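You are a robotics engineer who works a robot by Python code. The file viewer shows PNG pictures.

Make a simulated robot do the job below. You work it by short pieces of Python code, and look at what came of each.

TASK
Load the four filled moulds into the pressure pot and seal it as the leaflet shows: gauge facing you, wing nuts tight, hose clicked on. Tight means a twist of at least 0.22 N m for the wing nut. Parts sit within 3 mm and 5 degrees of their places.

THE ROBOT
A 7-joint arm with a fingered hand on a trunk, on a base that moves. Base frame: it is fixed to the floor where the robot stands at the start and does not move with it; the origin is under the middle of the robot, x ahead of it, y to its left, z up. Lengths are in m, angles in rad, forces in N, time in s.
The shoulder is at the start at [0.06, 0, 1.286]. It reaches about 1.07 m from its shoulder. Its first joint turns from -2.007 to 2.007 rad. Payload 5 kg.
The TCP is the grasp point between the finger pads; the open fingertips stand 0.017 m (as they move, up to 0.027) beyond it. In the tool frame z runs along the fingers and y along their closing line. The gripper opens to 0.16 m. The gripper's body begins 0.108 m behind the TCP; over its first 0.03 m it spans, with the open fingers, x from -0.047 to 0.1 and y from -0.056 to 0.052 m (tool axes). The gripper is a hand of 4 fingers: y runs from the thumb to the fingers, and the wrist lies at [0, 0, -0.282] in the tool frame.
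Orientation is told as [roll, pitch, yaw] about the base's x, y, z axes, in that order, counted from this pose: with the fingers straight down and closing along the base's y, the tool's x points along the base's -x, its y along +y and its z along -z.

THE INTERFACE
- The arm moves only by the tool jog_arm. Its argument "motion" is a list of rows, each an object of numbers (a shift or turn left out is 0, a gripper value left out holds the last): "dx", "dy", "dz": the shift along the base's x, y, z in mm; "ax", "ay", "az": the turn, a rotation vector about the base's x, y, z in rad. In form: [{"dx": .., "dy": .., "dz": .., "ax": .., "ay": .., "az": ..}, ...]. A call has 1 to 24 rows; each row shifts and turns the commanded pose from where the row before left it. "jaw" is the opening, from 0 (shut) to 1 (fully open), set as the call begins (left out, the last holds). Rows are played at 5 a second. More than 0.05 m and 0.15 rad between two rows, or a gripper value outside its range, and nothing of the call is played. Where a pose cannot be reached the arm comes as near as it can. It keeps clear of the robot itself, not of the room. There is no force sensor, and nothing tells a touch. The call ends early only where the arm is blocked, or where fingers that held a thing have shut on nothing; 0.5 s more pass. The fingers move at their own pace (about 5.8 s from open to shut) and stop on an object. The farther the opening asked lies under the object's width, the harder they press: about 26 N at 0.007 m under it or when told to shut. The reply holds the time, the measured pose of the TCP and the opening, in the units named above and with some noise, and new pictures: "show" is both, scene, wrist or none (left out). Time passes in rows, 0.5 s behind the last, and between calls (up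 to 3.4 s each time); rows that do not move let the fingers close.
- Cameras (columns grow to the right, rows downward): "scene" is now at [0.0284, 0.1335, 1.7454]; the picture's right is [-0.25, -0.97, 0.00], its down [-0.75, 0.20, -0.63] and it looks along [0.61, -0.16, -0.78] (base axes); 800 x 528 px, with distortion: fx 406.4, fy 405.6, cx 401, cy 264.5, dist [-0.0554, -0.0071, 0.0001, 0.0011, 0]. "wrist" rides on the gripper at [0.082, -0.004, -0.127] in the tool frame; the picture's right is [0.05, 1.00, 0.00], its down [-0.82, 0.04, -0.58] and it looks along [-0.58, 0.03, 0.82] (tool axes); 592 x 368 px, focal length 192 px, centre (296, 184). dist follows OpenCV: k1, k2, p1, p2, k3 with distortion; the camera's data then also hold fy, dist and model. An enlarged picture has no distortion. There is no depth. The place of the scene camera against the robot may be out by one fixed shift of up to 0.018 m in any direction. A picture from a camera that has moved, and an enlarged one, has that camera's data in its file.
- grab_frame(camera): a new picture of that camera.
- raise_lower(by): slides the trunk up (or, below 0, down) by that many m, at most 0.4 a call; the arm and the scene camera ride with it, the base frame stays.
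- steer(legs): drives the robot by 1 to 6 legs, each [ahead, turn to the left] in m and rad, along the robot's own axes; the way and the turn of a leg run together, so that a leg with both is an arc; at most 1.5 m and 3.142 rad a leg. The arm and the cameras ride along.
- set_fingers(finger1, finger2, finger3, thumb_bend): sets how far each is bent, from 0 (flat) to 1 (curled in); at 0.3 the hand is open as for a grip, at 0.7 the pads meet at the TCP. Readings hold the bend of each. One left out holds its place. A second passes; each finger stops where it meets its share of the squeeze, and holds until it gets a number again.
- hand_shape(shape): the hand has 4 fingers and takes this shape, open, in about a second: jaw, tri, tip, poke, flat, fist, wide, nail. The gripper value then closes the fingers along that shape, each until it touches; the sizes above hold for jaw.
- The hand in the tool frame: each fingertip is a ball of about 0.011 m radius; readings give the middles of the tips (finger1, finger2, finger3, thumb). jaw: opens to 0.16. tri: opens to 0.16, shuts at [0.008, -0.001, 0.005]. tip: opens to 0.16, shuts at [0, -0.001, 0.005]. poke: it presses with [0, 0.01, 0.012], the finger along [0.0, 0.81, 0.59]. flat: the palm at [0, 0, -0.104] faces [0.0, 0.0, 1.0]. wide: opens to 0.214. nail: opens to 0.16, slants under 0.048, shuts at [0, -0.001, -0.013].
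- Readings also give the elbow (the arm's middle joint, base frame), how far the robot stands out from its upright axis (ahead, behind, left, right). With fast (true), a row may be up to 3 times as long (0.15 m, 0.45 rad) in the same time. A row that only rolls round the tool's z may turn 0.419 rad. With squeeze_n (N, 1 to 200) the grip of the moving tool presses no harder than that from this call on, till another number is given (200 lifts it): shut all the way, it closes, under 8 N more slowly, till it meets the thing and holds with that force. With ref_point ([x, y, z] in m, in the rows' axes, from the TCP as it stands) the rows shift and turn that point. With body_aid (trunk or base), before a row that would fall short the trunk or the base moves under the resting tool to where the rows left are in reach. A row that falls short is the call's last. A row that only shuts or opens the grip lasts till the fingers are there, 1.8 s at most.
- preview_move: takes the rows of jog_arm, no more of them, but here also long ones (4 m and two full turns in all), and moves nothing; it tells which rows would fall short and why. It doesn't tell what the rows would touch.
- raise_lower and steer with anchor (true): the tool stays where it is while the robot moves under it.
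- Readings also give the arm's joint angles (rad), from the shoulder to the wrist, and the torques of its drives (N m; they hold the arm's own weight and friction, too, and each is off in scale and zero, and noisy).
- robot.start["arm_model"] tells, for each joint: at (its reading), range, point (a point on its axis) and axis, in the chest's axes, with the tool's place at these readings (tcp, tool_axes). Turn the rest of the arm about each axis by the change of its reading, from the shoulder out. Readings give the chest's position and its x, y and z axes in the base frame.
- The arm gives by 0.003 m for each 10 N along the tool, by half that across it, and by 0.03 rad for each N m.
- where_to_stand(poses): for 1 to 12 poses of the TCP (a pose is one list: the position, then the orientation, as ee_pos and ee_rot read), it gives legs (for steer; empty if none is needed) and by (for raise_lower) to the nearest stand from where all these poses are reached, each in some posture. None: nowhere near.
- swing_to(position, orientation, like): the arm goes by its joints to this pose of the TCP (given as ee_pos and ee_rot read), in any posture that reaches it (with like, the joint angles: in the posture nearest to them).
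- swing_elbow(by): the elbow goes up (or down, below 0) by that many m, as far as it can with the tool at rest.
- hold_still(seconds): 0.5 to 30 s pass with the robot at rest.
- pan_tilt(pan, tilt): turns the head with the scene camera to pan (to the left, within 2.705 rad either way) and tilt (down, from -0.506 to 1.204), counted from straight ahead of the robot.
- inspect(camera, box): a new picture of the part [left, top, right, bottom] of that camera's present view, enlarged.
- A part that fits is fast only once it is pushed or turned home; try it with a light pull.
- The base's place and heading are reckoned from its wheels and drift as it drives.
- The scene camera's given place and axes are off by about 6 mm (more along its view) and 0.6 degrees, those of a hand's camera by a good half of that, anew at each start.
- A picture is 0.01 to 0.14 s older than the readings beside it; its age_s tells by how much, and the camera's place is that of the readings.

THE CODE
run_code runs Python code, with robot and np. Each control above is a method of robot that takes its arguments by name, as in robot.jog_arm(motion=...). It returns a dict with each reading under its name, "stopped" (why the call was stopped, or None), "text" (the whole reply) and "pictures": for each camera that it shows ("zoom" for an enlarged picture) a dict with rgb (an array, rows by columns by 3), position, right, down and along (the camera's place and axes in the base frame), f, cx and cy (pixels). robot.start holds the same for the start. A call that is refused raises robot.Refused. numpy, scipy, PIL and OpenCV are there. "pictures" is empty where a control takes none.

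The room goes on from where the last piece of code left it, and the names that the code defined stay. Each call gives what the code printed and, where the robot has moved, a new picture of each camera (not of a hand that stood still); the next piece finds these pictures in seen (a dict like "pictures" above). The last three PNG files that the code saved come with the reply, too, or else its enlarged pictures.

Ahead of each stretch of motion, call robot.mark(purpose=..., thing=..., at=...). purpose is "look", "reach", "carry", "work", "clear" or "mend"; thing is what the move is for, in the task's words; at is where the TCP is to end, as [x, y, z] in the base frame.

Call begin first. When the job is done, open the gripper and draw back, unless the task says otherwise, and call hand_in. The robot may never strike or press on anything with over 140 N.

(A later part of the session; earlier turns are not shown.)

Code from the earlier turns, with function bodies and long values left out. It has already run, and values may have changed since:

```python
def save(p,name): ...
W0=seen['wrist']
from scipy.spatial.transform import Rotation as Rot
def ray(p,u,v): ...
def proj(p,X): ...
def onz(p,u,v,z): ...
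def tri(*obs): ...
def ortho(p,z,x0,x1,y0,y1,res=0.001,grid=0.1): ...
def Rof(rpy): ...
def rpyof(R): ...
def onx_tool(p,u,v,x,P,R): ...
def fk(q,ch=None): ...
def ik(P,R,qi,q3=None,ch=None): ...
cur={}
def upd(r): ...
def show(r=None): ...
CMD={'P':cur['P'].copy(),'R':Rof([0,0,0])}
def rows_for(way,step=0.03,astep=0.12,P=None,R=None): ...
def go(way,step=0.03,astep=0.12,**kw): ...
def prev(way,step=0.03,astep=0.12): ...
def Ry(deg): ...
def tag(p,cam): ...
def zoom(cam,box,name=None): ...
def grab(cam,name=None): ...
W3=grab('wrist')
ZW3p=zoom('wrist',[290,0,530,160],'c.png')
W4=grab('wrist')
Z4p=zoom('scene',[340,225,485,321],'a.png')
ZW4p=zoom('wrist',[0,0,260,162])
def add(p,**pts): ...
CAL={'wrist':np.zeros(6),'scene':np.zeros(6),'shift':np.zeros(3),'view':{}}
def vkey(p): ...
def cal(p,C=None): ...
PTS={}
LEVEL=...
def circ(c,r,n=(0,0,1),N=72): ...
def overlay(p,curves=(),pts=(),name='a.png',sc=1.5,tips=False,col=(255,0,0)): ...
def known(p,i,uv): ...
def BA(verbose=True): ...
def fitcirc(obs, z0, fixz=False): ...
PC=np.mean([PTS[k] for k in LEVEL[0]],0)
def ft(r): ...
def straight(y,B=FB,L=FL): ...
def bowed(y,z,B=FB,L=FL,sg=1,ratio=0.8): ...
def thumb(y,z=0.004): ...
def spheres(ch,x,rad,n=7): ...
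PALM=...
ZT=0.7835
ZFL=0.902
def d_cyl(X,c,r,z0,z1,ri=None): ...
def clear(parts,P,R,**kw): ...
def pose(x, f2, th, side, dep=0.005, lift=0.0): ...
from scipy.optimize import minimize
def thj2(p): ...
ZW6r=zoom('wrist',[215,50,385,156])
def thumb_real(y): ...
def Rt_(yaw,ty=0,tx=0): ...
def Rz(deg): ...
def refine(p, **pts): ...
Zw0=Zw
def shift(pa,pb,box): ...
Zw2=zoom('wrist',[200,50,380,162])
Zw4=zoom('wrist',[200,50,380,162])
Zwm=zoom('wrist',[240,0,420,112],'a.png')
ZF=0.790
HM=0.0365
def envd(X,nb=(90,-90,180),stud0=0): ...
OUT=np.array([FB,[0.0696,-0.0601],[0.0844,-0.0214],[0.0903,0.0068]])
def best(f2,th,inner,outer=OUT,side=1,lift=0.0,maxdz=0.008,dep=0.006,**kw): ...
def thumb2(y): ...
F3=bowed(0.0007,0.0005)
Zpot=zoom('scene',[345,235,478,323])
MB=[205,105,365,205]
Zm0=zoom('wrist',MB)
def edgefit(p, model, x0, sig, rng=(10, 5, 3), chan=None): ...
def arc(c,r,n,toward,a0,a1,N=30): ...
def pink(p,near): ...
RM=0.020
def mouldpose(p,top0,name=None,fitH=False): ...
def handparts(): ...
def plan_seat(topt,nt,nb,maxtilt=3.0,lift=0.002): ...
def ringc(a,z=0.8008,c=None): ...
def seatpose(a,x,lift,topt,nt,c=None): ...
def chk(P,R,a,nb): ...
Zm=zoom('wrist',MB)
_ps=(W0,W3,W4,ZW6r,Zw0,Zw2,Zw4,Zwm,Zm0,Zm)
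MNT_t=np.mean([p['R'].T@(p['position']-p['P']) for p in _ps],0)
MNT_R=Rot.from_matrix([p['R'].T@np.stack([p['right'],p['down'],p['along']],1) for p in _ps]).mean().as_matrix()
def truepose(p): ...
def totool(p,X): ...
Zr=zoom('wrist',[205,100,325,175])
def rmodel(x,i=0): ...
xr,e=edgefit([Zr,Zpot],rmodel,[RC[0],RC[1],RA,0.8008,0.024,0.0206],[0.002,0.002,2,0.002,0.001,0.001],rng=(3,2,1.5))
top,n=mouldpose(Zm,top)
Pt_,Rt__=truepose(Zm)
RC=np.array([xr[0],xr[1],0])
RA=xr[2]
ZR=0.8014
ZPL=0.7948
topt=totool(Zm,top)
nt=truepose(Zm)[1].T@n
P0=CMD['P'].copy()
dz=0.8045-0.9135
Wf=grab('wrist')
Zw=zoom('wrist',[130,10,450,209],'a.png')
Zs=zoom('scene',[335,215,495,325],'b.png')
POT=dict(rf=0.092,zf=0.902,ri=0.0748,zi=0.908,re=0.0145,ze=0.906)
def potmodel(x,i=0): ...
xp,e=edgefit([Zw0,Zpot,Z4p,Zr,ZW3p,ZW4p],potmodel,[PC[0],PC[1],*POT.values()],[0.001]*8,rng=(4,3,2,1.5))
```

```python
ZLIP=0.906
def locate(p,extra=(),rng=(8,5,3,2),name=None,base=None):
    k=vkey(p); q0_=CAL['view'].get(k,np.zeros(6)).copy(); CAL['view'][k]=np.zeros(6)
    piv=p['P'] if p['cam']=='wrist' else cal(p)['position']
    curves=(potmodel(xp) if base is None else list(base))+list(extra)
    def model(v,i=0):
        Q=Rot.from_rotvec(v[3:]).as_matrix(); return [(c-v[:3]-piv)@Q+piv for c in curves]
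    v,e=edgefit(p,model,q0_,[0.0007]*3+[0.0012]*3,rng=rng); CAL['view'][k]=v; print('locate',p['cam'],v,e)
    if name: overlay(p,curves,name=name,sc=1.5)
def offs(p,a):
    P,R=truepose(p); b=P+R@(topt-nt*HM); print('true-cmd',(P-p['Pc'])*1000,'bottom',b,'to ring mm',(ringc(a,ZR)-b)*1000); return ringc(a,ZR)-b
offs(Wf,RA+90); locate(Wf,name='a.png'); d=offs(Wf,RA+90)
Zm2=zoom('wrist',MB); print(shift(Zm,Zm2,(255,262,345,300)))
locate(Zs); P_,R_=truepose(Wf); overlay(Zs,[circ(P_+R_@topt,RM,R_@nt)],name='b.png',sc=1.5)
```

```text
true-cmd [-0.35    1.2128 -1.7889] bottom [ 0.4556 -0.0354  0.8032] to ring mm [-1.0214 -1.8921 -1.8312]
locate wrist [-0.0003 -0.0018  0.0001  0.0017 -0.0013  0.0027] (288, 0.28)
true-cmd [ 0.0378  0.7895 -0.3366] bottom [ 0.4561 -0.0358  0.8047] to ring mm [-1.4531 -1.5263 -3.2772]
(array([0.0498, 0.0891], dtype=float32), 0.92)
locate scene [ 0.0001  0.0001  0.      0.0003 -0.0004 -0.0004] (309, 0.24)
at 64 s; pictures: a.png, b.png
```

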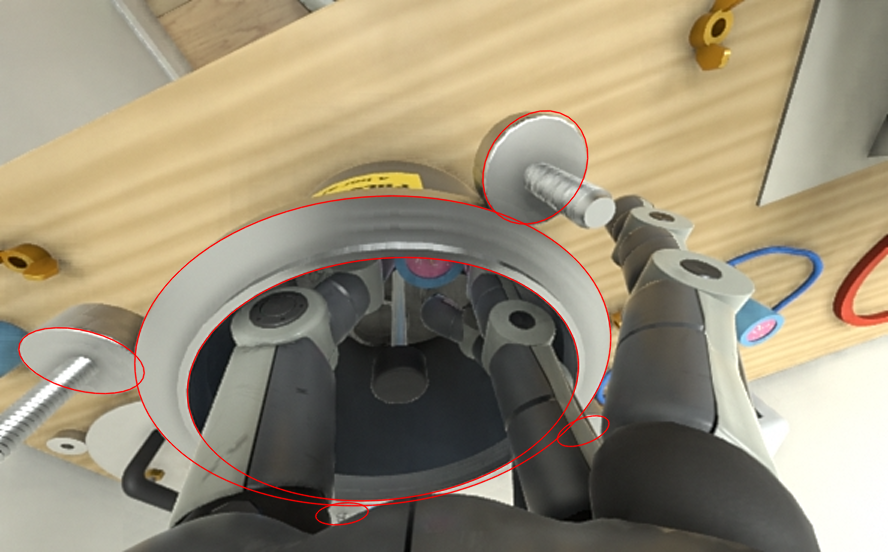

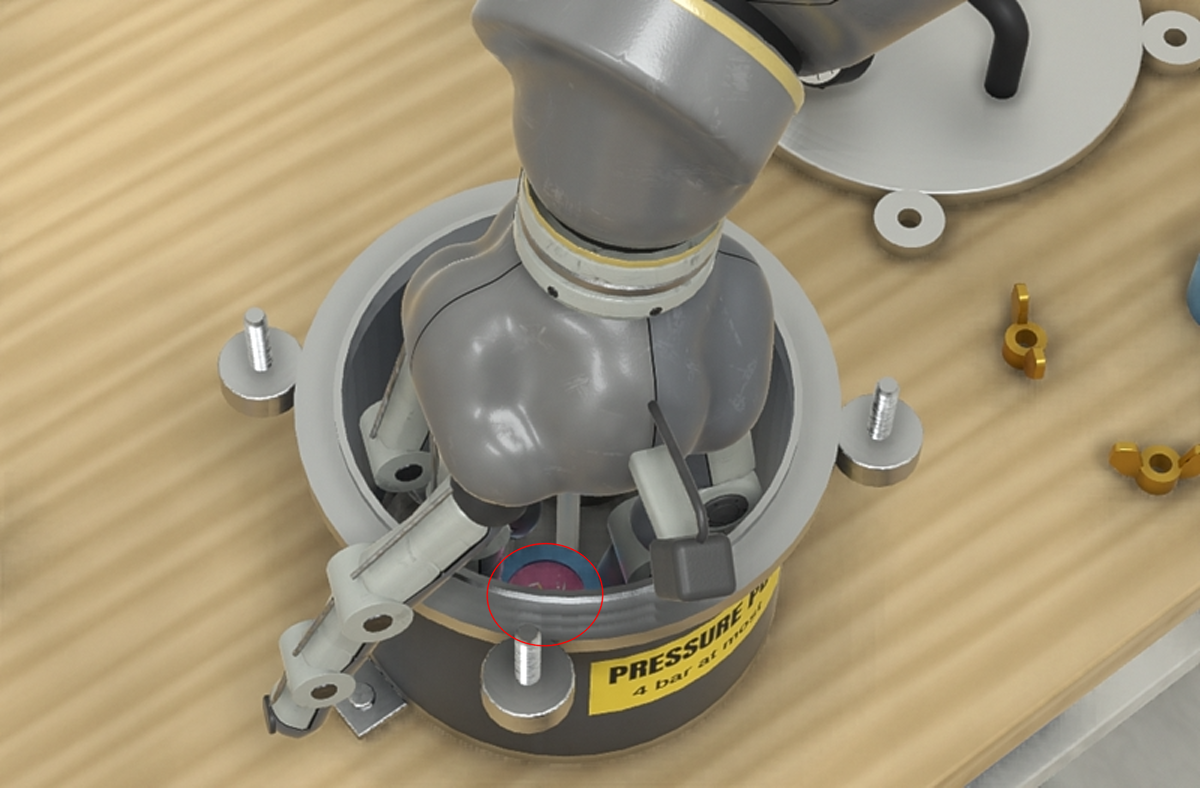

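```python
r=go([(CMD['P']+[d[0],d[1],-0.0017],None)])
Wf=grab('wrist'); locate(Wf); d=offs(Wf,RA+90)
```

```text
t 64.9 P [ 0.455  -0.0359  0.8495] rpy [ 7.8  3.1 -5.4] w 0.1137 stopped None
 q [ 0.908  1.112  0.78   2.143 -1.513  0.688 -0.784] tau [ -3.5  -19.19  10.11  -1.46   0.08  -0.16  -0.1 ] bend [0.3, 0.57, 0.74, 0.68] tips [[0.0293, 0.0903, 0.0069], [-0.0003, 0.0245, 0.0201], [-0.0303, 0.0007, 0.0005], [0.0009, -0.0349, 0.0125]] chest [0.0006, 0.0005, 1.2863]
 err mm [-1.4474 -1.395   0.4367] deg [ 0.06  0.09 -0.09]
locate wrist [-0.0001 -0.0013 -0.0006 -0.0005 -0.0057  0.0048] (278, 0.34)
true-cmd [-0.2486  0.525   0.2639] bottom [ 0.4545 -0.0375  0.8036] to ring mm [ 0.1158  0.2369 -2.1688]
at 65 s; pictures: scene, wrist
```

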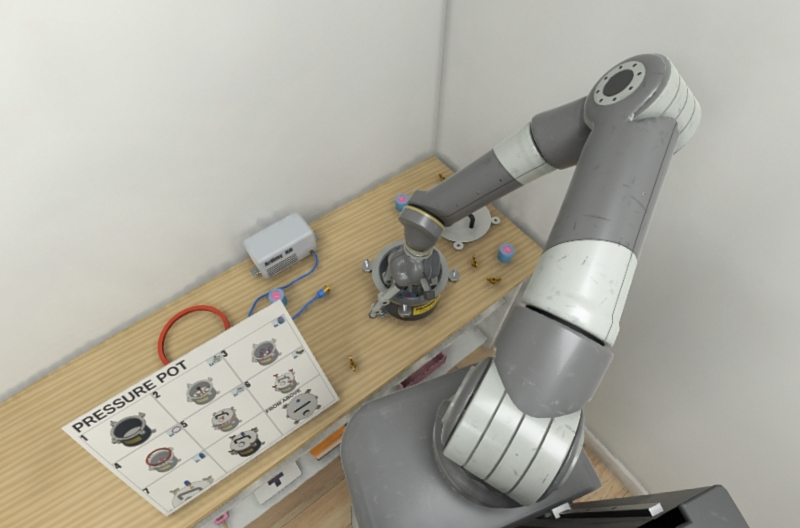

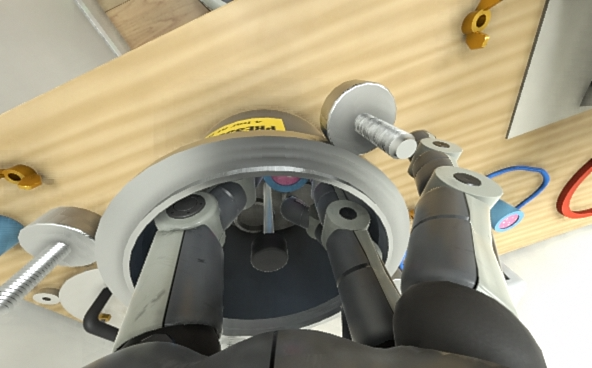

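```python
Zm2=zoom('wrist',MB)
r=go([(CMD['P']+[0,0,-0.0075],None,0.002)])
Wf=grab('wrist'); locate(Wf); d=offs(Wf,RA+90)
Zm3=zoom('wrist',MB,'a.png'); print(shift(Zm2,Zm3,(250,295,350,325)))
Zs=zoom('scene',[335,235,475,335],'b.png')
```

```text
t 66.1 P [ 0.4558 -0.0341  0.8411] rpy [ 7.8  3.1 -5.4] w 0.1137 stopped None
 q [ 0.895  1.127  0.763  2.133 -1.529  0.677 -0.768] tau [ -2.77 -20.13  10.3   -0.59   0.12  -0.38  -0.05] bend [0.3, 0.57, 0.74, 0.68] tips [[0.0293, 0.0903, 0.0069], [-0.0003, 0.0245, 0.0201], [-0.0303, 0.0007, 0.0005], [0.0009, -0.0349, 0.0125]] chest [0.0004, 0.0004, 1.2864]
 err mm [-0.6474  0.405  -0.4633] deg [ 0.    0.09 -0.14]
locate wrist [ 0.0012 -0.0012  0.0013  0.0029 -0.0025  0.0045] (235, 0.3)
true-cmd [-0.7557  0.7171 -0.5591] bottom [ 0.4538 -0.0373  0.7953] to ring mm [0.8124 0.0097 6.1494]
(array([0.2244, 1.087 ], dtype=float32), 0.28)
at 66 s; pictures: scene, wrist, a.png, b.png
```

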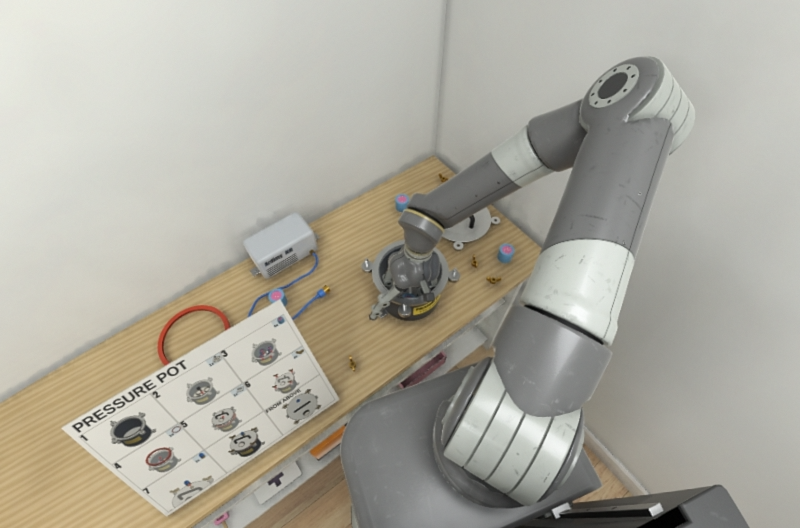

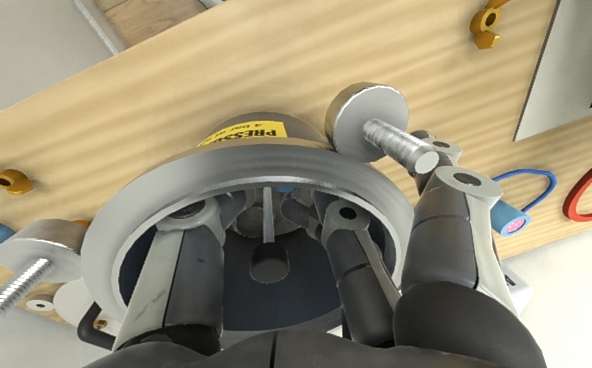

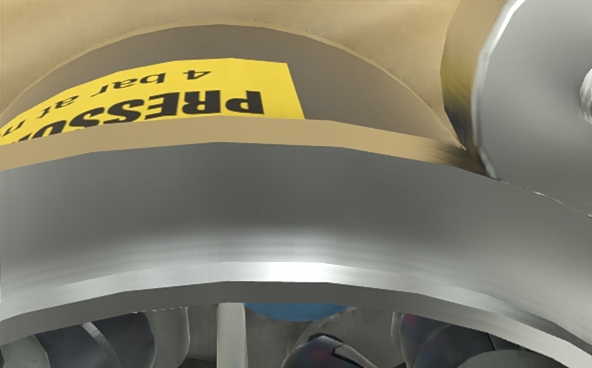

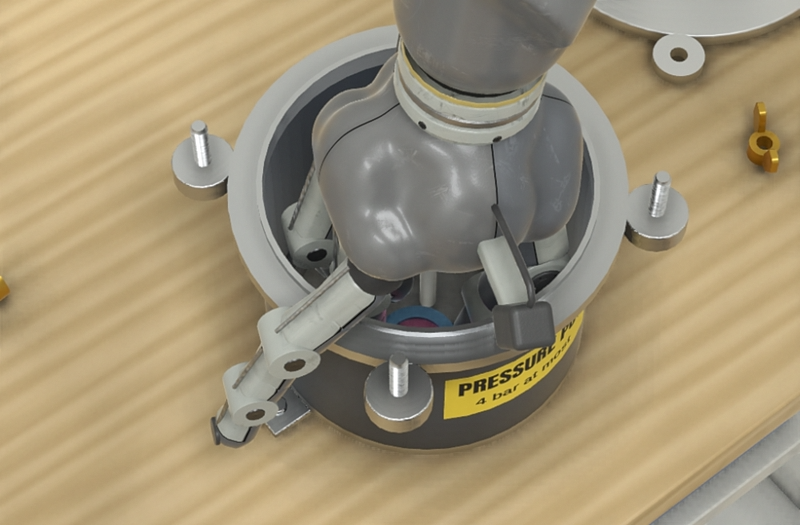

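```python
robot.mark(purpose='clear',thing='mould',at=(CMD['P']+[0,0,0.13]).tolist())
r=go([(CMD['P']+[0.0015,0.0012,-0.0003],None)],squeeze_n=1.5)
ft(robot.set_fingers(thumb_bend=0.3))
Zs=zoom('scene',[335,235,475,335],'a.png')
```

```text
t 66.5 P [ 0.4571 -0.0324  0.8403] rpy [ 7.7  3.1 -5.4] w 0.1143 stopped None
 q [ 0.89   1.129  0.764  2.129 -1.527  0.679 -0.768] tau [ -3.85 -19.39  10.23  -1.26   0.    -0.48   0.02] bend [0.3, 0.58, 0.74, 0.68] tips [[0.0293, 0.0903, 0.0069], [-0.0003, 0.0245, 0.0201], [-0.0303, 0.0007, 0.0005], [0.0002, -0.0357, 0.0125]] chest [0.0005, 0.0004, 1.2864]
 err mm [-0.8474  0.905  -0.9633] deg [-0.11  0.1  -0.14]
67.8 fingers 0.1213 [0.3, 0.57, 0.74, 0.66] [[0.0293, 0.0903, 0.0069], [-0.0003, 0.0245, 0.0201], [-0.0303, 0.0007, 0.0005], [-0.0002, -0.0426, 0.0134]] None
at 68 s; pictures: scene, wrist, a.png
```

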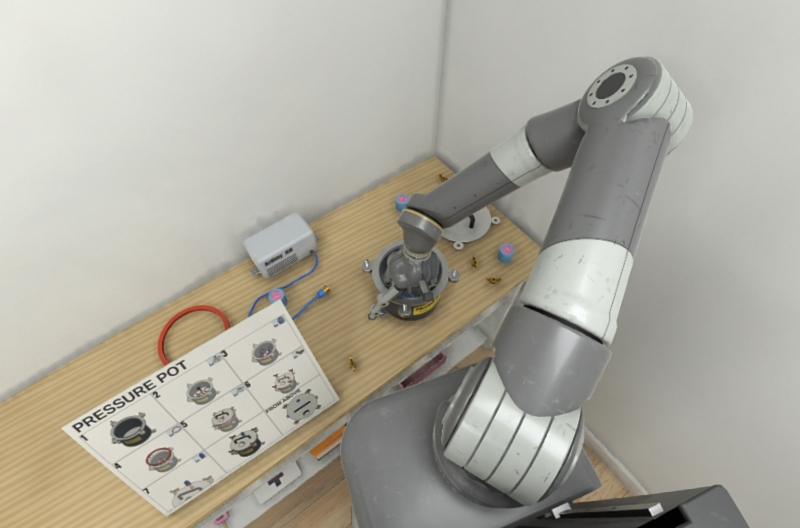

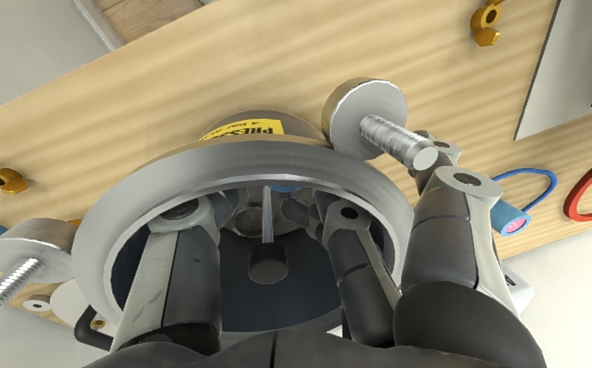

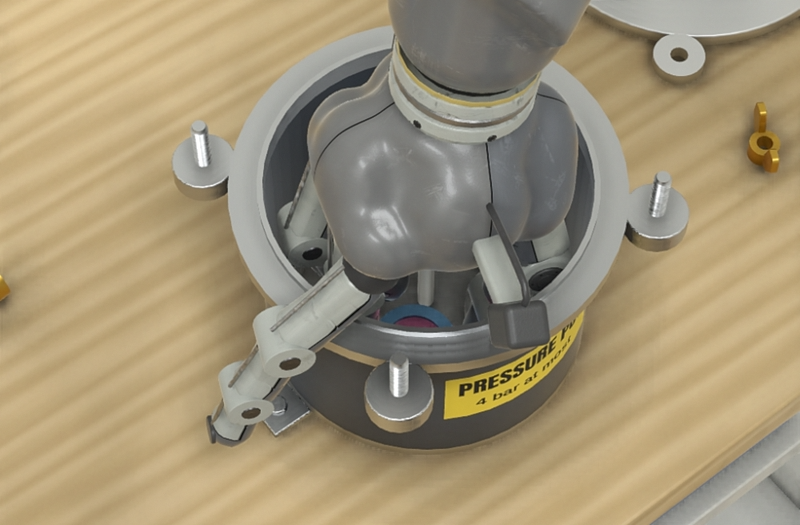

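```python
def liftout():
    P0=CMD['P'].copy(); ex=CMD['R'][:,0]*[1,1,0]; ey=CMD['R'][:,1]*[1,1,0]
    return go([(P0+0.0012*ey+[0,0,0.003],None),(P0+0.001*ey+0.002*ex+[0,0,0.025],None,0.012),(P0+0.003*ex+[0,0,0.075],None,0.025),(P0+0.003*ex+[0,0,0.135],None,0.03)])
r=liftout()
Zw=zoom('wrist',[170,70,370,195],'a.png'); Wf=grab('wrist'); locate(Wf)
top,n=mouldpose(Zw,ringc(RA+90,ZPL+HM)); print(ringc(RA+90,ZPL+HM))
```

```text
t 69.9 P [ 0.4566 -0.0341  0.9762] rpy [ 7.7  3.  -5.4] w 0.136 stopped None
 q [ 1.089  0.894  1.059  2.231 -1.251  0.873 -1.021] tau [ -2.47 -16.13  10.31  -3.89   0.27  -0.02  -0.1 ] bend [0.3, 0.58, 0.74, 0.63] tips [[0.0293, 0.0903, 0.0069], [-0.0003, 0.0245, 0.0201], [-0.0304, 0.0017, 0.0011], [0.0004, -0.0579, 0.0127]] chest [0.0009, 0.0005, 1.287]
 err mm [ 1.6356 -1.0717 -0.0633] deg [-0.07 -0.01 -0.14]
locate wrist [ 0.0006 -0.0013  0.0006  0.0001 -0.0031  0.0061] (342, 0.25)
mould top [ 0.4553 -0.0356  0.8314] tilt deg [-8.6  4.4] H 0.0365 (79, 0.29) tool [-0.0072 -0.0212  0.1425] [ 0.2051  0.1923 -0.9597]
[ 0.4546 -0.0373  0.8313]
at 70 s; pictures: scene, wrist, a.png
```

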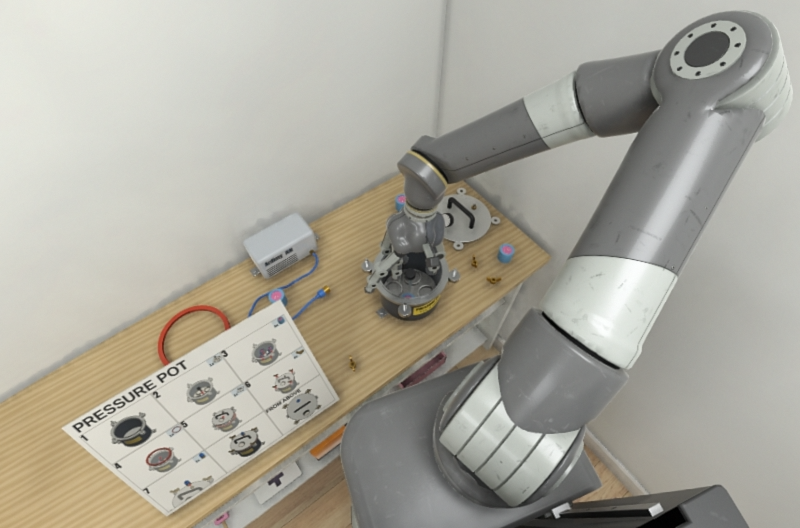

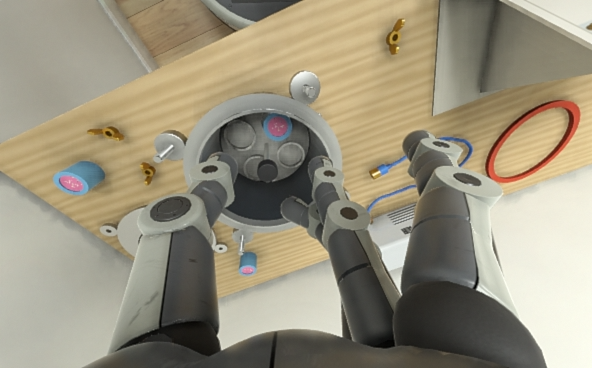

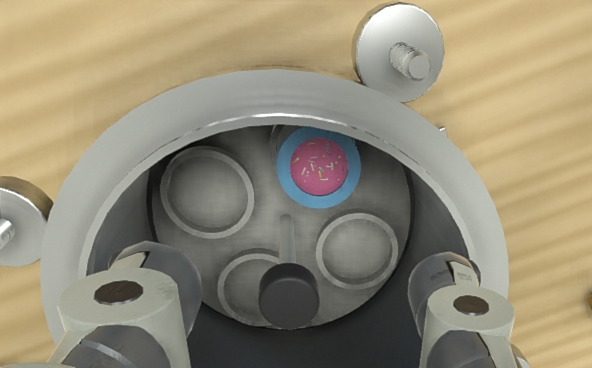

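```python
Zgas2=zoom('wrist',[440,85,592,190])
Rg=Rt_(-35,3,-4.5); MT=np.array([0,-0.0175,0.0175]); m=np.array([*PTS['M2'][:2],0.8204-0.007]); Pg=m-Rg@MT
robot.mark(purpose='reach',thing='mould',at=Pg.tolist())
def reflat():
    ft(robot.hand_shape(shape='flat')); ft(robot.set_fingers(finger1=0.3,finger3=0.74,thumb_bend=0.3))
reflat()
r=go([((0.55,0.05,0.98),Rt_(-18,3,-6),0.033),((0.605,0.19,0.955),Rt_(-32,3,-4.5),0.035),(Pg+[0.003,0.003,0.075],Rg,0.03),(Pg+[0.002,0.003,0.04],None,0.018)],squeeze_n=200)
Zw=zoom('wrist',[190,60,390,185]); top,n=mouldpose(Zw,m+[0,0,0.007],'a.png',True); print(PTS['M2'])
Zpot=zoom('scene',[345,235,478,323],'b.png')
```

```text
70.8 flat 0.0001 [0.64, 0.5, 0.64, 0.22] [[0.0301, 0.0119, 0.0167], [-0.0003, 0.0414, 0.0198], [-0.0297, 0.0131, 0.0186], [-0.0003, 0.023, 0.0025]] None
72.1 fingers 0.0171 [0.63, 0.57, 0.63, 0.3] [[0.0295, 0.0139, 0.0167], [0.0005, 0.0259, 0.0196], [-0.0298, 0.0135, 0.0169], [-0.0006, 0.006, 0.0099]] None
t 75.6 P [0.5995 0.287  0.8697] rpy [  4.5   3.1 -34.8] w 0.1733 stopped None
 q [ 0.108  1.239  0.826  1.543 -1.307  0.934 -0.103] tau [ -2.98 -26.4   11.32  -4.78   0.    -0.29   0.03] bend [0.3, 0.58, 0.74, 0.3] tips [[0.0303, 0.0903, 0.0073], [0.0002, 0.0232, 0.0192], [-0.0299, 0.0022, -0.0005], [0.0001, -0.0963, 0.0025]] chest [0.0005, 0.0006, 1.2865]
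 err mm [-0.5493 -1.6514 -2.4933] deg [0.03 0.09 0.22]
mould top [0.5869 0.2742 0.8209] tilt deg [-0.  0.] H 0.0363 (99, 0.04) tool [-0.0002 -0.0227  0.0487] [ 0.054   0.0778 -0.9955]
[0.588  0.2731 0.8204]
at 76 s; pictures: scene, wrist, a.png, b.png
```

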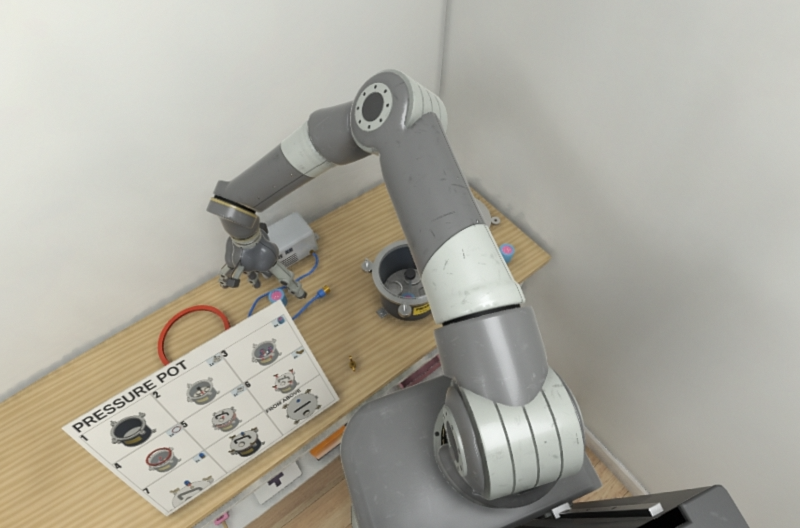

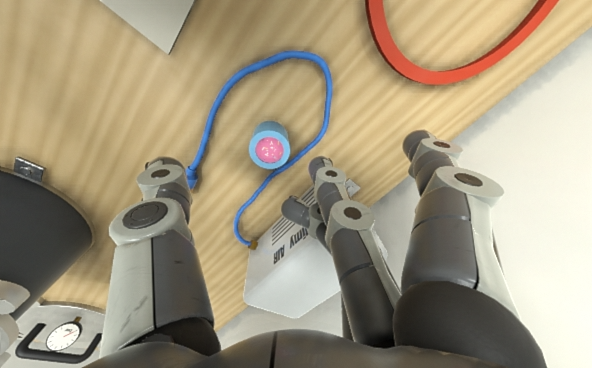

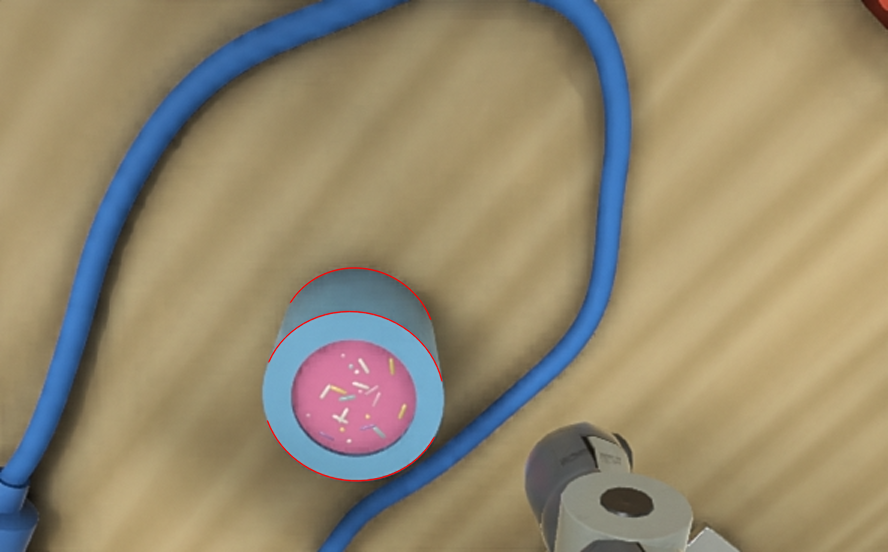

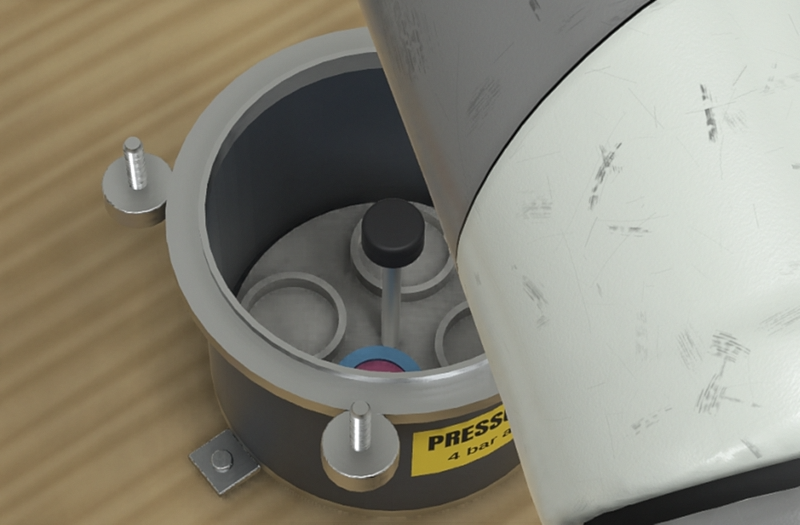

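```python
FR=[0.0125,0.012,0.0105,0.0095]; TR=[0.016,0.0155,0.013,0.0115]
def envd(X,nb=(90,-90,180),stud0=0):
    D={'wall':d_cyl(X,(0,0),0.0787,ZT,ZLIP,0.0755),'flange':d_cyl(X,(0,0),0.092,ZFL-0.006,ZFL,0.076),'post':d_cyl(X,(0,0),0.004,ZF,0.88),'knob':d_cyl(X,(0,0),0.013,0.875,0.889),'rings':X[:,2]-(ZPL+0.0065)}
    for k in range(4):
        a=np.radians(stud0+90*k); c=0.105*np.array([np.cos(a),np.sin(a)]); D['stud%d'%k]=np.minimum(d_cyl(X,c,0.004,0.9,0.931),d_cyl(X,c,0.015,0.89,0.902))
    for a in nb: D['nb%d'%a]=d_cyl(X,0.044*np.array([np.cos(np.radians(a)),np.sin(np.radians(a))]),0.02,ZF,ZPL+HM)
    return D
for y2 in (0.028,0.033,0.038): print(y2,best(straight(y2),thumb_real(y2-0.0595),F3,nb=(90,180,-90),lift=0.002))
Zgas3=zoom('wrist',[350,0,580,143])
Rg=Rt_(-35,2,-2); m=np.array([0.5874,0.2738,0.8204-0.0068]); MT=np.array([0,0.0232-0.0302,0.0165]); Pg=m-Rg@MT+[0.0003,0.0005,0.0008]
r=go([(Pg+[0.001,0.0015,0.012],Rg,0.014),(Pg,None,0.005)],squeeze_n=5)
Zw=zoom('wrist',MB); top,n=mouldpose(Zw,m+[0,0,0.007],'a.png',True)
```

```text
0.028 (array([19.3,  0.4, -3.3]), np.float64(-0.0041), [('th-nb90', 3.1), ('th-wall', 3.1), ('out-flange', 3.1), ('f2-wall', 3.2), ('f2-flange', 3.7)])
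0.033 (array([22.7, -2.2, -2.8]), np.float64(-0.0062), [('th-wall', 1.4), ('out-flange', 1.4), ('th-nb90', 1.4), ('f2-wall', 1.5), ('f2-flange', 2.0)])
0.038 (array([25.7, -4.2, -2.3]), np.float64(-0.008), [('th-wall', -0.2), ('th-nb90', -0.2), ('out-flange', -0.2), ('f2-wall', 0.4), ('th-flange', 0.6)])
t 77.2 P [0.5912 0.2789 0.8309] rpy [  2.3   2.  -35. ] w 0.1741 stopped None
 q [ 0.073  1.302  0.782  1.517 -1.361  0.927 -0.061] tau [ -3.84 -26.2   11.37  -4.51   0.03  -0.2   -0.1 ] bend [0.3, 0.58, 0.74, 0.31] tips [[0.0303, 0.0903, 0.0073], [0.0002, 0.0232, 0.0192], [-0.0299, 0.0022, -0.0005], [-0.0003, -0.0961, 0.0011]] chest [0.0006, 0.0006, 1.2867]
 err mm [-0.6607 -0.3239 -0.2241] deg [ 0.24 -0.16 -0.02]
mould top [0.5891 0.2752 0.8206] tilt deg [-0. -0.] H 0.0366 (99, 0.22) tool [ 0.0001 -0.0073  0.0091] [ 0.035   0.04   -0.9986]
at 77 s; pictures: scene, wrist, a.png
```

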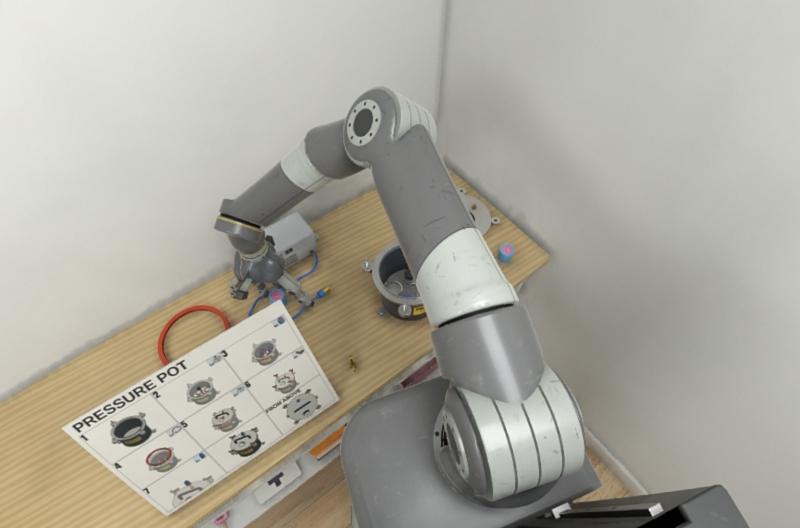

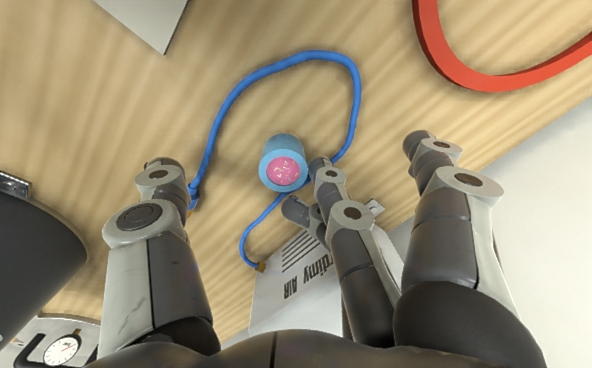

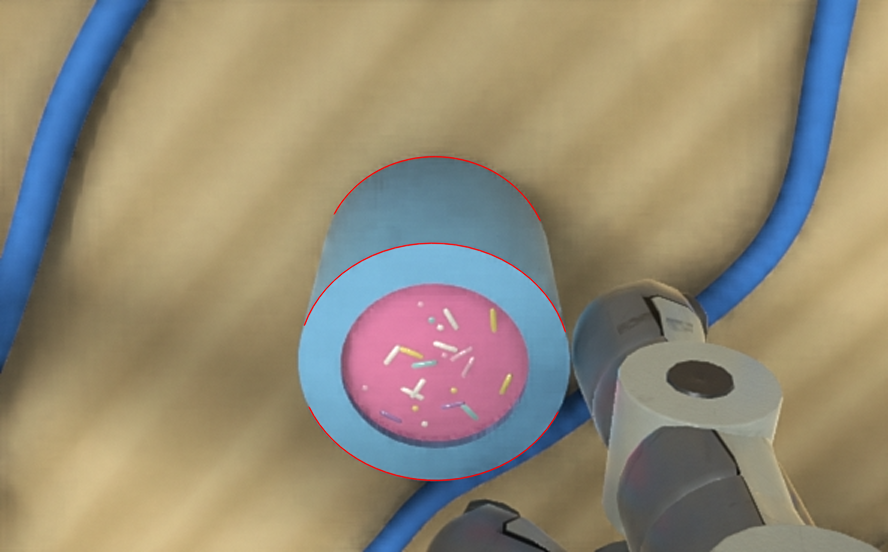

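```python
ft(robot.set_fingers(thumb_bend=1.0))
r=go([(CMD['P']+CMD['R']@np.array([0,-0.001,0.001]),None,0.0003),(CMD['P']+CMD['R']@np.array([0,-0.002,0.001]),None,0.0002)])
Zm0=zoom('wrist',MB); top,n=mouldpose(Zm0,m+[0,0,0.007],'a.png')
```

```text
78.5 fingers 0.1567 [0.3, 0.58, 0.74, 0.32] [[0.0303, 0.0903, 0.0073], [0.0002, 0.0232, 0.0192], [-0.0299, 0.0022, -0.0005], [0.0002, -0.0784, 0.0099]] None
t 81.0 P [0.591  0.2771 0.8283] rpy [  2.3   2.  -35. ] w 0.1103 stopped None
 q [ 0.077  1.3    0.778  1.524 -1.363  0.92  -0.056] tau [ -3.25 -25.96  11.39  -4.79  -0.09  -0.32  -0.14] bend [0.3, 0.56, 0.74, 0.7] tips [[0.0303, 0.0903, 0.0073], [-0.0003, 0.0276, 0.0195], [-0.0299, 0.0022, -0.0005], [0.0, -0.031, 0.0146]] chest [0.0006, 0.0007, 1.2867]
 err mm [ 0.2963 -0.5366 -1.7555] deg [ 0.24 -0.16 -0.02]
mould top [0.5898 0.2779 0.8211] tilt deg [2.1 2.4] H 0.0365 (99, 0.19) tool [-0.0003 -0.0001  0.0071] [ 0.03    0.0953 -0.995 ]
at 81 s; pictures: scene, wrist, a.png
```

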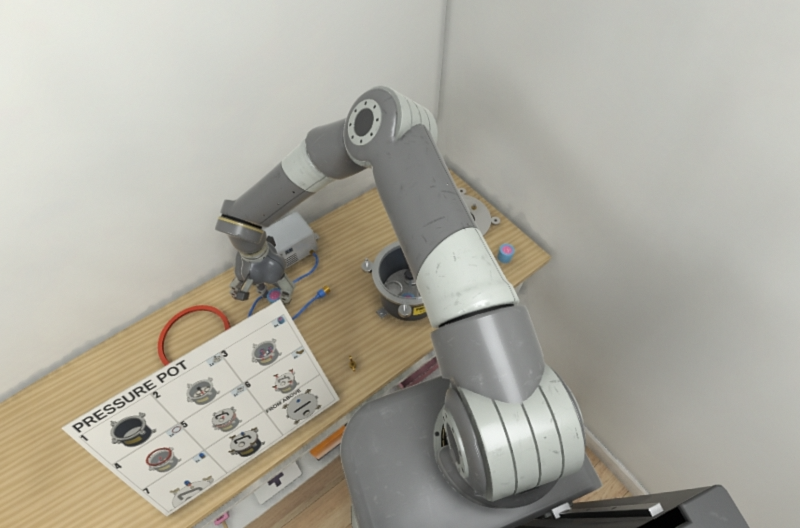

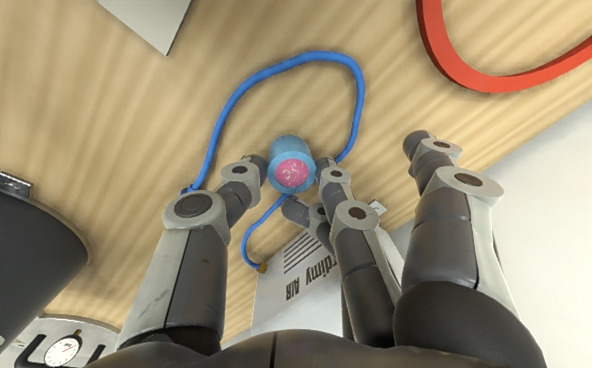

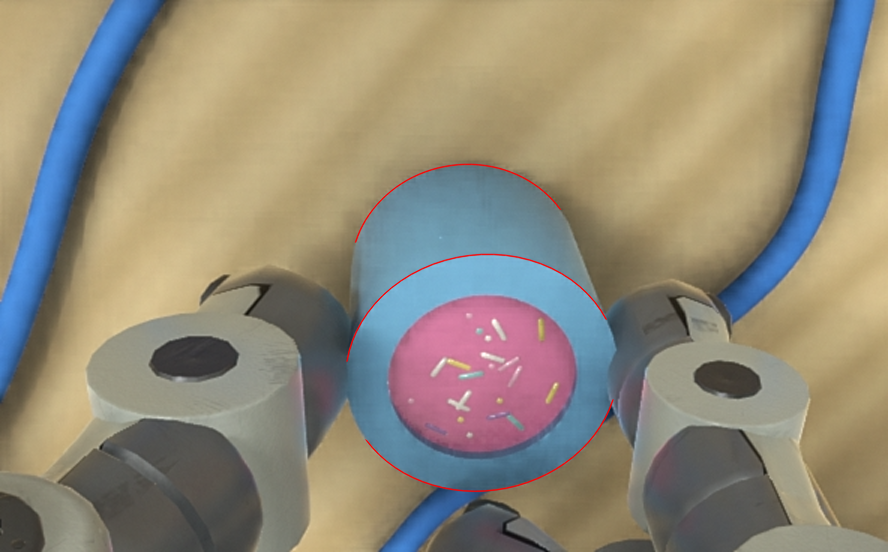

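```python
def plan_seat(topt,nt,nb,maxtilt=2.5,lift=0.002):
    parts=handparts(); bt=topt-nt*HM
    def PR(x,l):
        R=Rz(x[0])@Rt_(180,x[1],x[2]); return np.array([0.044,0,ZPL+l])-R@bt+(np.array([0.003,0.003,0]) if l>0.03 else 0),R
    def tilt(x): return np.degrees(np.arccos((PR(x,0)[1]@nt)[2]))
    def c(x): return -min(min(clear(parts,*PR(x,l),nb=nb).values()) for l in (lift,0.02,0.045,0.06,0.075))+0.002*max(0,tilt(x)-maxtilt)+0.0001*tilt(x)
    x0=np.array([18,2,-5.]); s=minimize(c,x0,method='Nelder-Mead',options=dict(xatol=0.1,fatol=1e-5,initial_simplex=np.vstack([x0,x0+3*np.eye(3)])))
    print('phi,ty,tx',s.x.round(1),'tilt',round(tilt(s.x),1))
    for l in (lift,0.02,0.035,0.045,0.06): print(l,[(k,round(v*1000,1)) for k,v in sorted(clear(parts,*PR(s.x,l),nb=nb).items(),key=lambda t:t[1])[:4]])
    return s.x
locate(Zpot)
def rmodel2(x,i=0):
    c=np.array([x[0],x[1],0]); tw=cal(Zpot)['position']-c
    return [arc(ringc(x[2]+a,ZR,c),r_,[0,0,1],tw,*ab) for r_ in (0.024,0.0206) for a,ab in ((0,(40,220)),(180,(210,290)),(270,(-80,60)))]
xr,e=edgefit(Zpot,rmodel2,[RC[0],RC[1],RA],[0.002,0.002,2],rng=(4,3,2,1.5)); print(xr,e); RC=np.array([xr[0],xr[1],0]); RA=xr[2]
topt=totool(Zm0,top); nt=truepose(Zm0)[1].T@n
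x=plan_seat(topt,nt,(90,))
```

```text
locate scene [-0.0001 -0.0001  0.0014  0.      0.0004  0.0009] (234, 0.25)
[ 0.4943 -0.0564 61.6675] (172, 0.25)
phi,ty,tx [24.9  1.4 -4.7] tilt 0.7
0.002 [('th-nb90', 1.4), ('in-wall', 1.6), ('in-flange', 2.2), ('f2-wall', 2.5)]
0.02 [('f2-wall', 2.5), ('in-wall', 3.0), ('f2-flange', 3.1), ('in-flange', 5.4)]
0.035 [('f2-wall', 1.2), ('in-knob', 1.5), ('f2-flange', 1.8), ('th-wall', 7.0)]
0.045 [('f2-wall', 1.4), ('in-knob', 1.4), ('f2-flange', 1.9), ('th-wall', 9.3)]
0.06 [('f2-wall', 1.5), ('f2-flange', 2.1), ('in-knob', 4.8), ('th-wall', 12.9)]
at 81 s; pictures: none, as the robot has not moved
```

```python
def handparts(op=0.0):
    t=np.array(cur['fingertips'])
    d={'f2':spheres(straight(t[1,1]),0,FR),'th':spheres(thumb_real(t[3,1]),0,TR),'out':spheres(OUT,0.03,FR),'palm':PALM,'in':spheres(bowed(*t[2,1:]),-0.03,FR)}
    d['tho']=spheres(thumb_real(t[3,1]-0.0075),0,TR); return d
x1=plan_seat(topt,nt,(90,),lift=0.003); x2=plan_seat(topt,nt,(-90,),lift=0.003)
for yaw,Pp in ((85,(0.474,-0.095,0.84)),(-186,(0.533,-0.077,0.84)),(-100,(0.515,-0.018,0.84))):
    print(yaw,ik(np.array(Pp),Rt_(yaw,1.5,-4.5),np.array([0.9,1.1,0.78,2.1,-1.5,0.7,-0.8-np.radians(yaw)])))
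```

```text
phi,ty,tx [20.4 -0.1 -3.7] tilt 2.4
0.003 [('tho-nb90', 0.8), ('f2-wall', 0.9), ('f2-flange', 1.4), ('tho-wall', 1.7)]
0.02 [('f2-wall', 1.3), ('tho-wall', 1.8), ('f2-flange', 1.9), ('tho-flange', 3.2)]
0.035 [('f2-wall', 0.5), ('in-knob', 0.9), ('f2-flange', 1.2), ('tho-wall', 1.5)]
0.045 [('in-knob', 0.8), ('f2-wall', 0.8), ('f2-flange', 1.6), ('tho-wall', 4.1)]
0.06 [('f2-wall', 1.6), ('f2-flange', 2.2), ('in-knob', 4.9), ('tho-wall', 7.6)]
phi,ty,tx [26.7  1.9 -5.3] tilt 0.2
0.003 [('in-wall', 1.6), ('in-flange', 2.2), ('f2-wall', 3.2), ('f2-flange', 3.8)]
0.02 [('in-wall', 3.1), ('f2-wall', 3.2), ('f2-flange', 3.7), ('in-flange', 5.6)]
0.035 [('f2-wall', 1.6), ('in-knob', 1.7), ('f2-flange', 2.1), ('tho-wall', 6.4)]
0.045 [('in-knob', 1.6), ('f2-wall', 1.6), ('f2-flange', 2.1), ('tho-wall', 8.5)]
0.06 [('f2-wall', 1.6), ('f2-flange', 2.1), ('in-knob', 4.9), ('tho-wall', 11.9)]
85 (array([ 0.9009,  1.1501,  0.78  ,  2.0436, -1.625 ,  0.8941, -2.4286]), np.float64(2.850878283007078e-13))
-186 (array([ 0.7883,  1.1646,  0.78  ,  1.9654, -1.7233,  0.8988,  2.4323]), np.float64(1.2662500931471313e-11))
-100 (array([ 0.7607,  1.144 ,  0.78  ,  2.0822, -1.8102,  0.7579,  1.1753]), np.float64(5.1957138314870685e-11))
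at 81 s; pictures: none, as the robot has not moved
```

```python
A=RA+180; x=[26,1.9,-5.2]
Ps,Rs=seatpose(A,x,0,topt,nt); off=Rz(A)@np.array([0.003,0.003,0])
robot.mark(purpose='carry',thing='mould',at=Ps.tolist())
P0=CMD['P'].copy(); zc=Ps[2]+0.15
r=go([(P0+[0,0,0.012],None,0.006),(P0+[0,-0.015,0.08],Rt_(-32,2,-5),0.024),((0.575,0.19,zc-0.01),Rt_(-10,2,-5.2),0.03,0.14),((0.50,0.05,zc),Rt_(38,2,-5.2),0.03,0.145),(Ps+off+[0,0,0.135],Rs,0.03,0.145),(Ps+off+[0,0,0.12],None,0.01)])
Wf=grab('wrist'); locate(Wf); Zm=zoom('wrist',MB); Zs=zoom('scene',[335,215,495,325],'b.png')
top,n=mouldpose(Zm,cur['P']+cur['R']@topt,'a.png'); topt=totool(Zm,top); nt=truepose(Zm)[1].T@n; d=offs(Wf,A); print(off)
```

```text
t 85.9 P [ 0.4755 -0.0995  0.959 ] rpy [ 5.6  1.9 87.4] w 0.11 stopped None
 q [ 1.038  0.955  1.005  2.108 -1.433  1.087 -2.686] tau [ -2.83 -19.54  10.99  -3.71  -0.07   0.07  -0.09] bend [0.3, 0.56, 0.74, 0.7] tips [[0.0303, 0.0903, 0.0073], [-0.0003, 0.0276, 0.0195], [-0.0299, 0.0022, -0.0005], [0.0002, -0.0306, 0.0129]] chest [-0.0002, 0.0001, 1.2849]
 err mm [ 0.3441 -0.5515  0.5672] deg [-0.03  0.42 -0.25]
locate wrist [ 0.      0.0003  0.0004  0.     -0.0003  0.0007] (330, 0.25)
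mould top [ 0.4731 -0.0981  0.9514] tilt deg [0.2 0.3] H 0.0365 (95, 0.24) tool [-0.0003  0.0003  0.0066] [ 0.028   0.0948 -0.9951]
true-cmd [-1.094   0.7201 -0.4781] bottom [ 0.473  -0.0983  0.9149] to ring mm [   0.5052    3.3934 -113.5008]
[ 0.0012 -0.0041  0.    ]
at 86 s; pictures: scene, wrist, b.png, a.png
```

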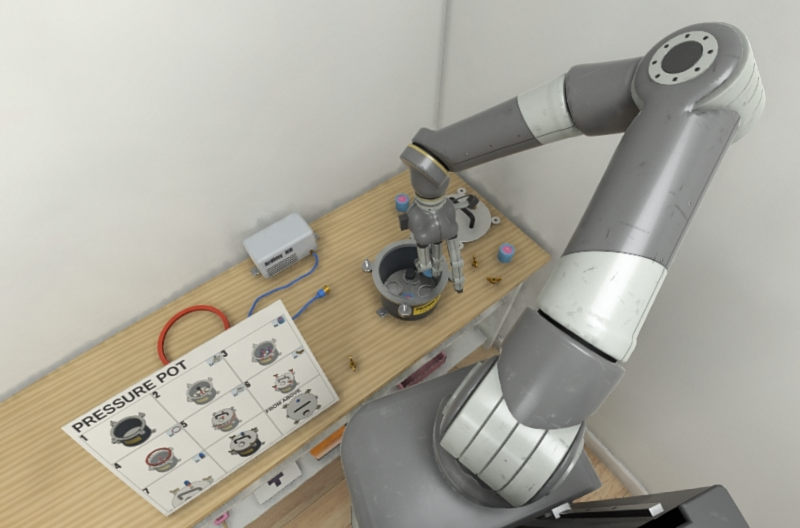

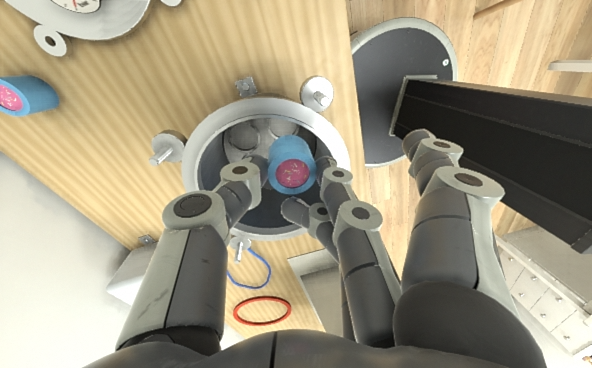

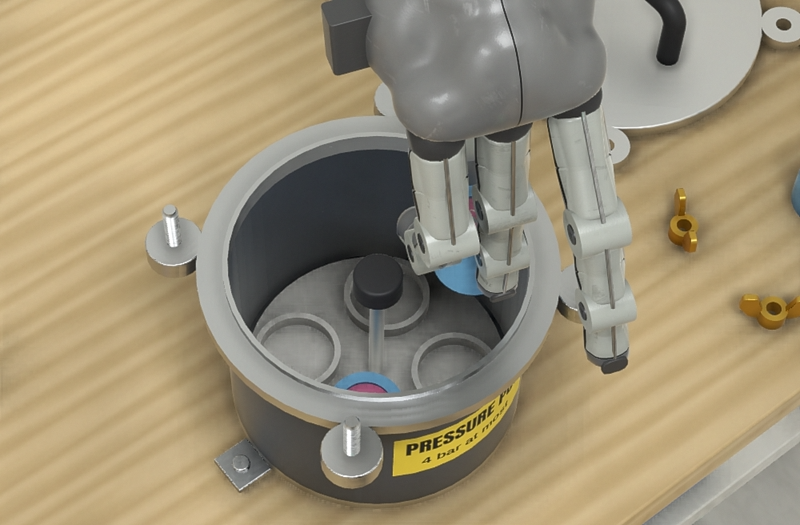

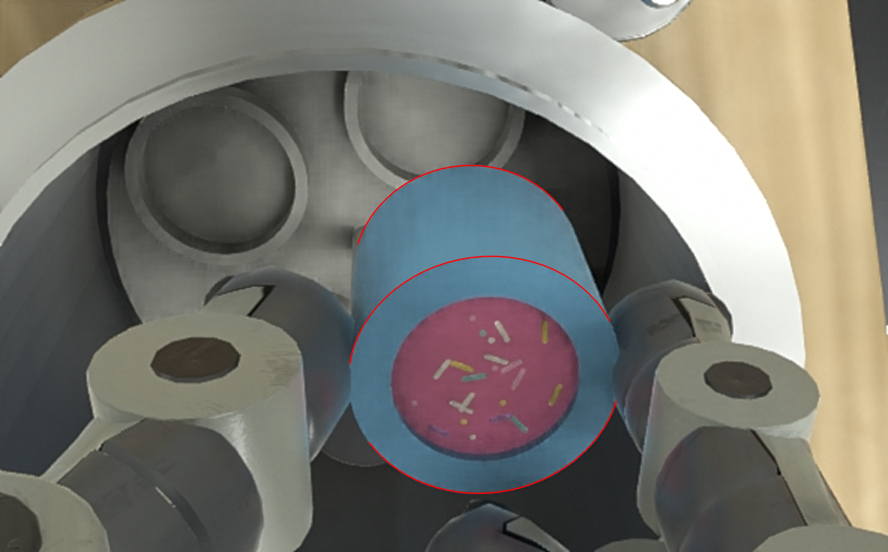

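```python
def rackfit(p,A,thumbring=True,name=None):
    global RC,RA
    a0=A-RA
    def md(x,i=0):
        c=np.array([x[0],x[1],0]); tw=cal(p)['position']-ringc(A); L=[]
        for r_ in (0.024,0.0206):
            if thumbring: L.append(arc(ringc(x[2]+a0+90,ZR,c),r_,[0,0,1],tw,60,330,50))
            L+= [arc(ringc(x[2]+a0,ZR,c),r_,[0,0,1],tw,75,145),arc(ringc(x[2]+a0,ZR,c),r_,[0,0,1],tw,225,265)]
        return L
    xr,e=edgefit(p,md,[RC[0],RC[1],RA],[0.001,0.001,0.7],rng=(3,2,1.5)); print('rack',xr,e,'ring moved mm',(ringc(xr[2]+a0,0,xr)-ringc(A,0))*1000)
    if name: overlay(p,md(xr),name=name)
    RC=np.array([xr[0],xr[1],0]); RA=xr[2]; return RA+a0
A=rackfit(Zm,A,name='a.png'); d=offs(Wf,A)
def descend(d,off):
    P0=CMD['P'].copy(); T=P0+d+[0,0,0.003]
    return go([(T+off+[0,0,0.06],None,0.017),(T+off+[0,0,0.024],None,0.012),(T+[0,0,0.008],None,0.006),(T,None,0.003)])
r=descend(d,off)
Wf=grab('wrist'); locate(Wf,name='b.png'); d=offs(Wf,A)
Zs=zoom('scene',[335,235,475,335],'c.png')
```

```text
rack [ 0.4944 -0.056  61.4802] (201, 0.24) ring moved mm [0.0201 0.409  0.    ]
true-cmd [-1.094   0.7201 -0.4781] bottom [ 0.473  -0.0983  0.9149] to ring mm [   0.5253    3.8024 -113.5008]
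t 88.6 P [ 0.4765 -0.0964  0.8458] rpy [ 5.2  2.1 87.5] w 0.11 stopped None
 q [ 0.915  1.161  0.815  2.033 -1.639  0.956 -2.499] tau [ -2.25 -21.33  11.17  -1.51  -0.06   0.07  -0.08] bend [0.3, 0.56, 0.74, 0.7] tips [[0.0303, 0.0903, 0.0073], [-0.0003, 0.0276, 0.0195], [-0.0299, 0.0015, 0.0015], [0.0002, -0.0306, 0.0129]] chest [-0.0002, 0.0002, 1.2849]
 err mm [ 0.8187 -1.2538 -2.1319] deg [-0.22 -0.03 -0.12]
locate wrist [0.0005 0.0007 0.0017 0.0095 0.0087 0.007 ] (286, 0.51)
true-cmd [-0.4693  0.0169 -1.2259] bottom [ 0.4739 -0.0949  0.8037] to ring mm [-0.4017  0.4137 -2.2586]
at 89 s; pictures: scene, wrist, a.png, b.png, c.png
```

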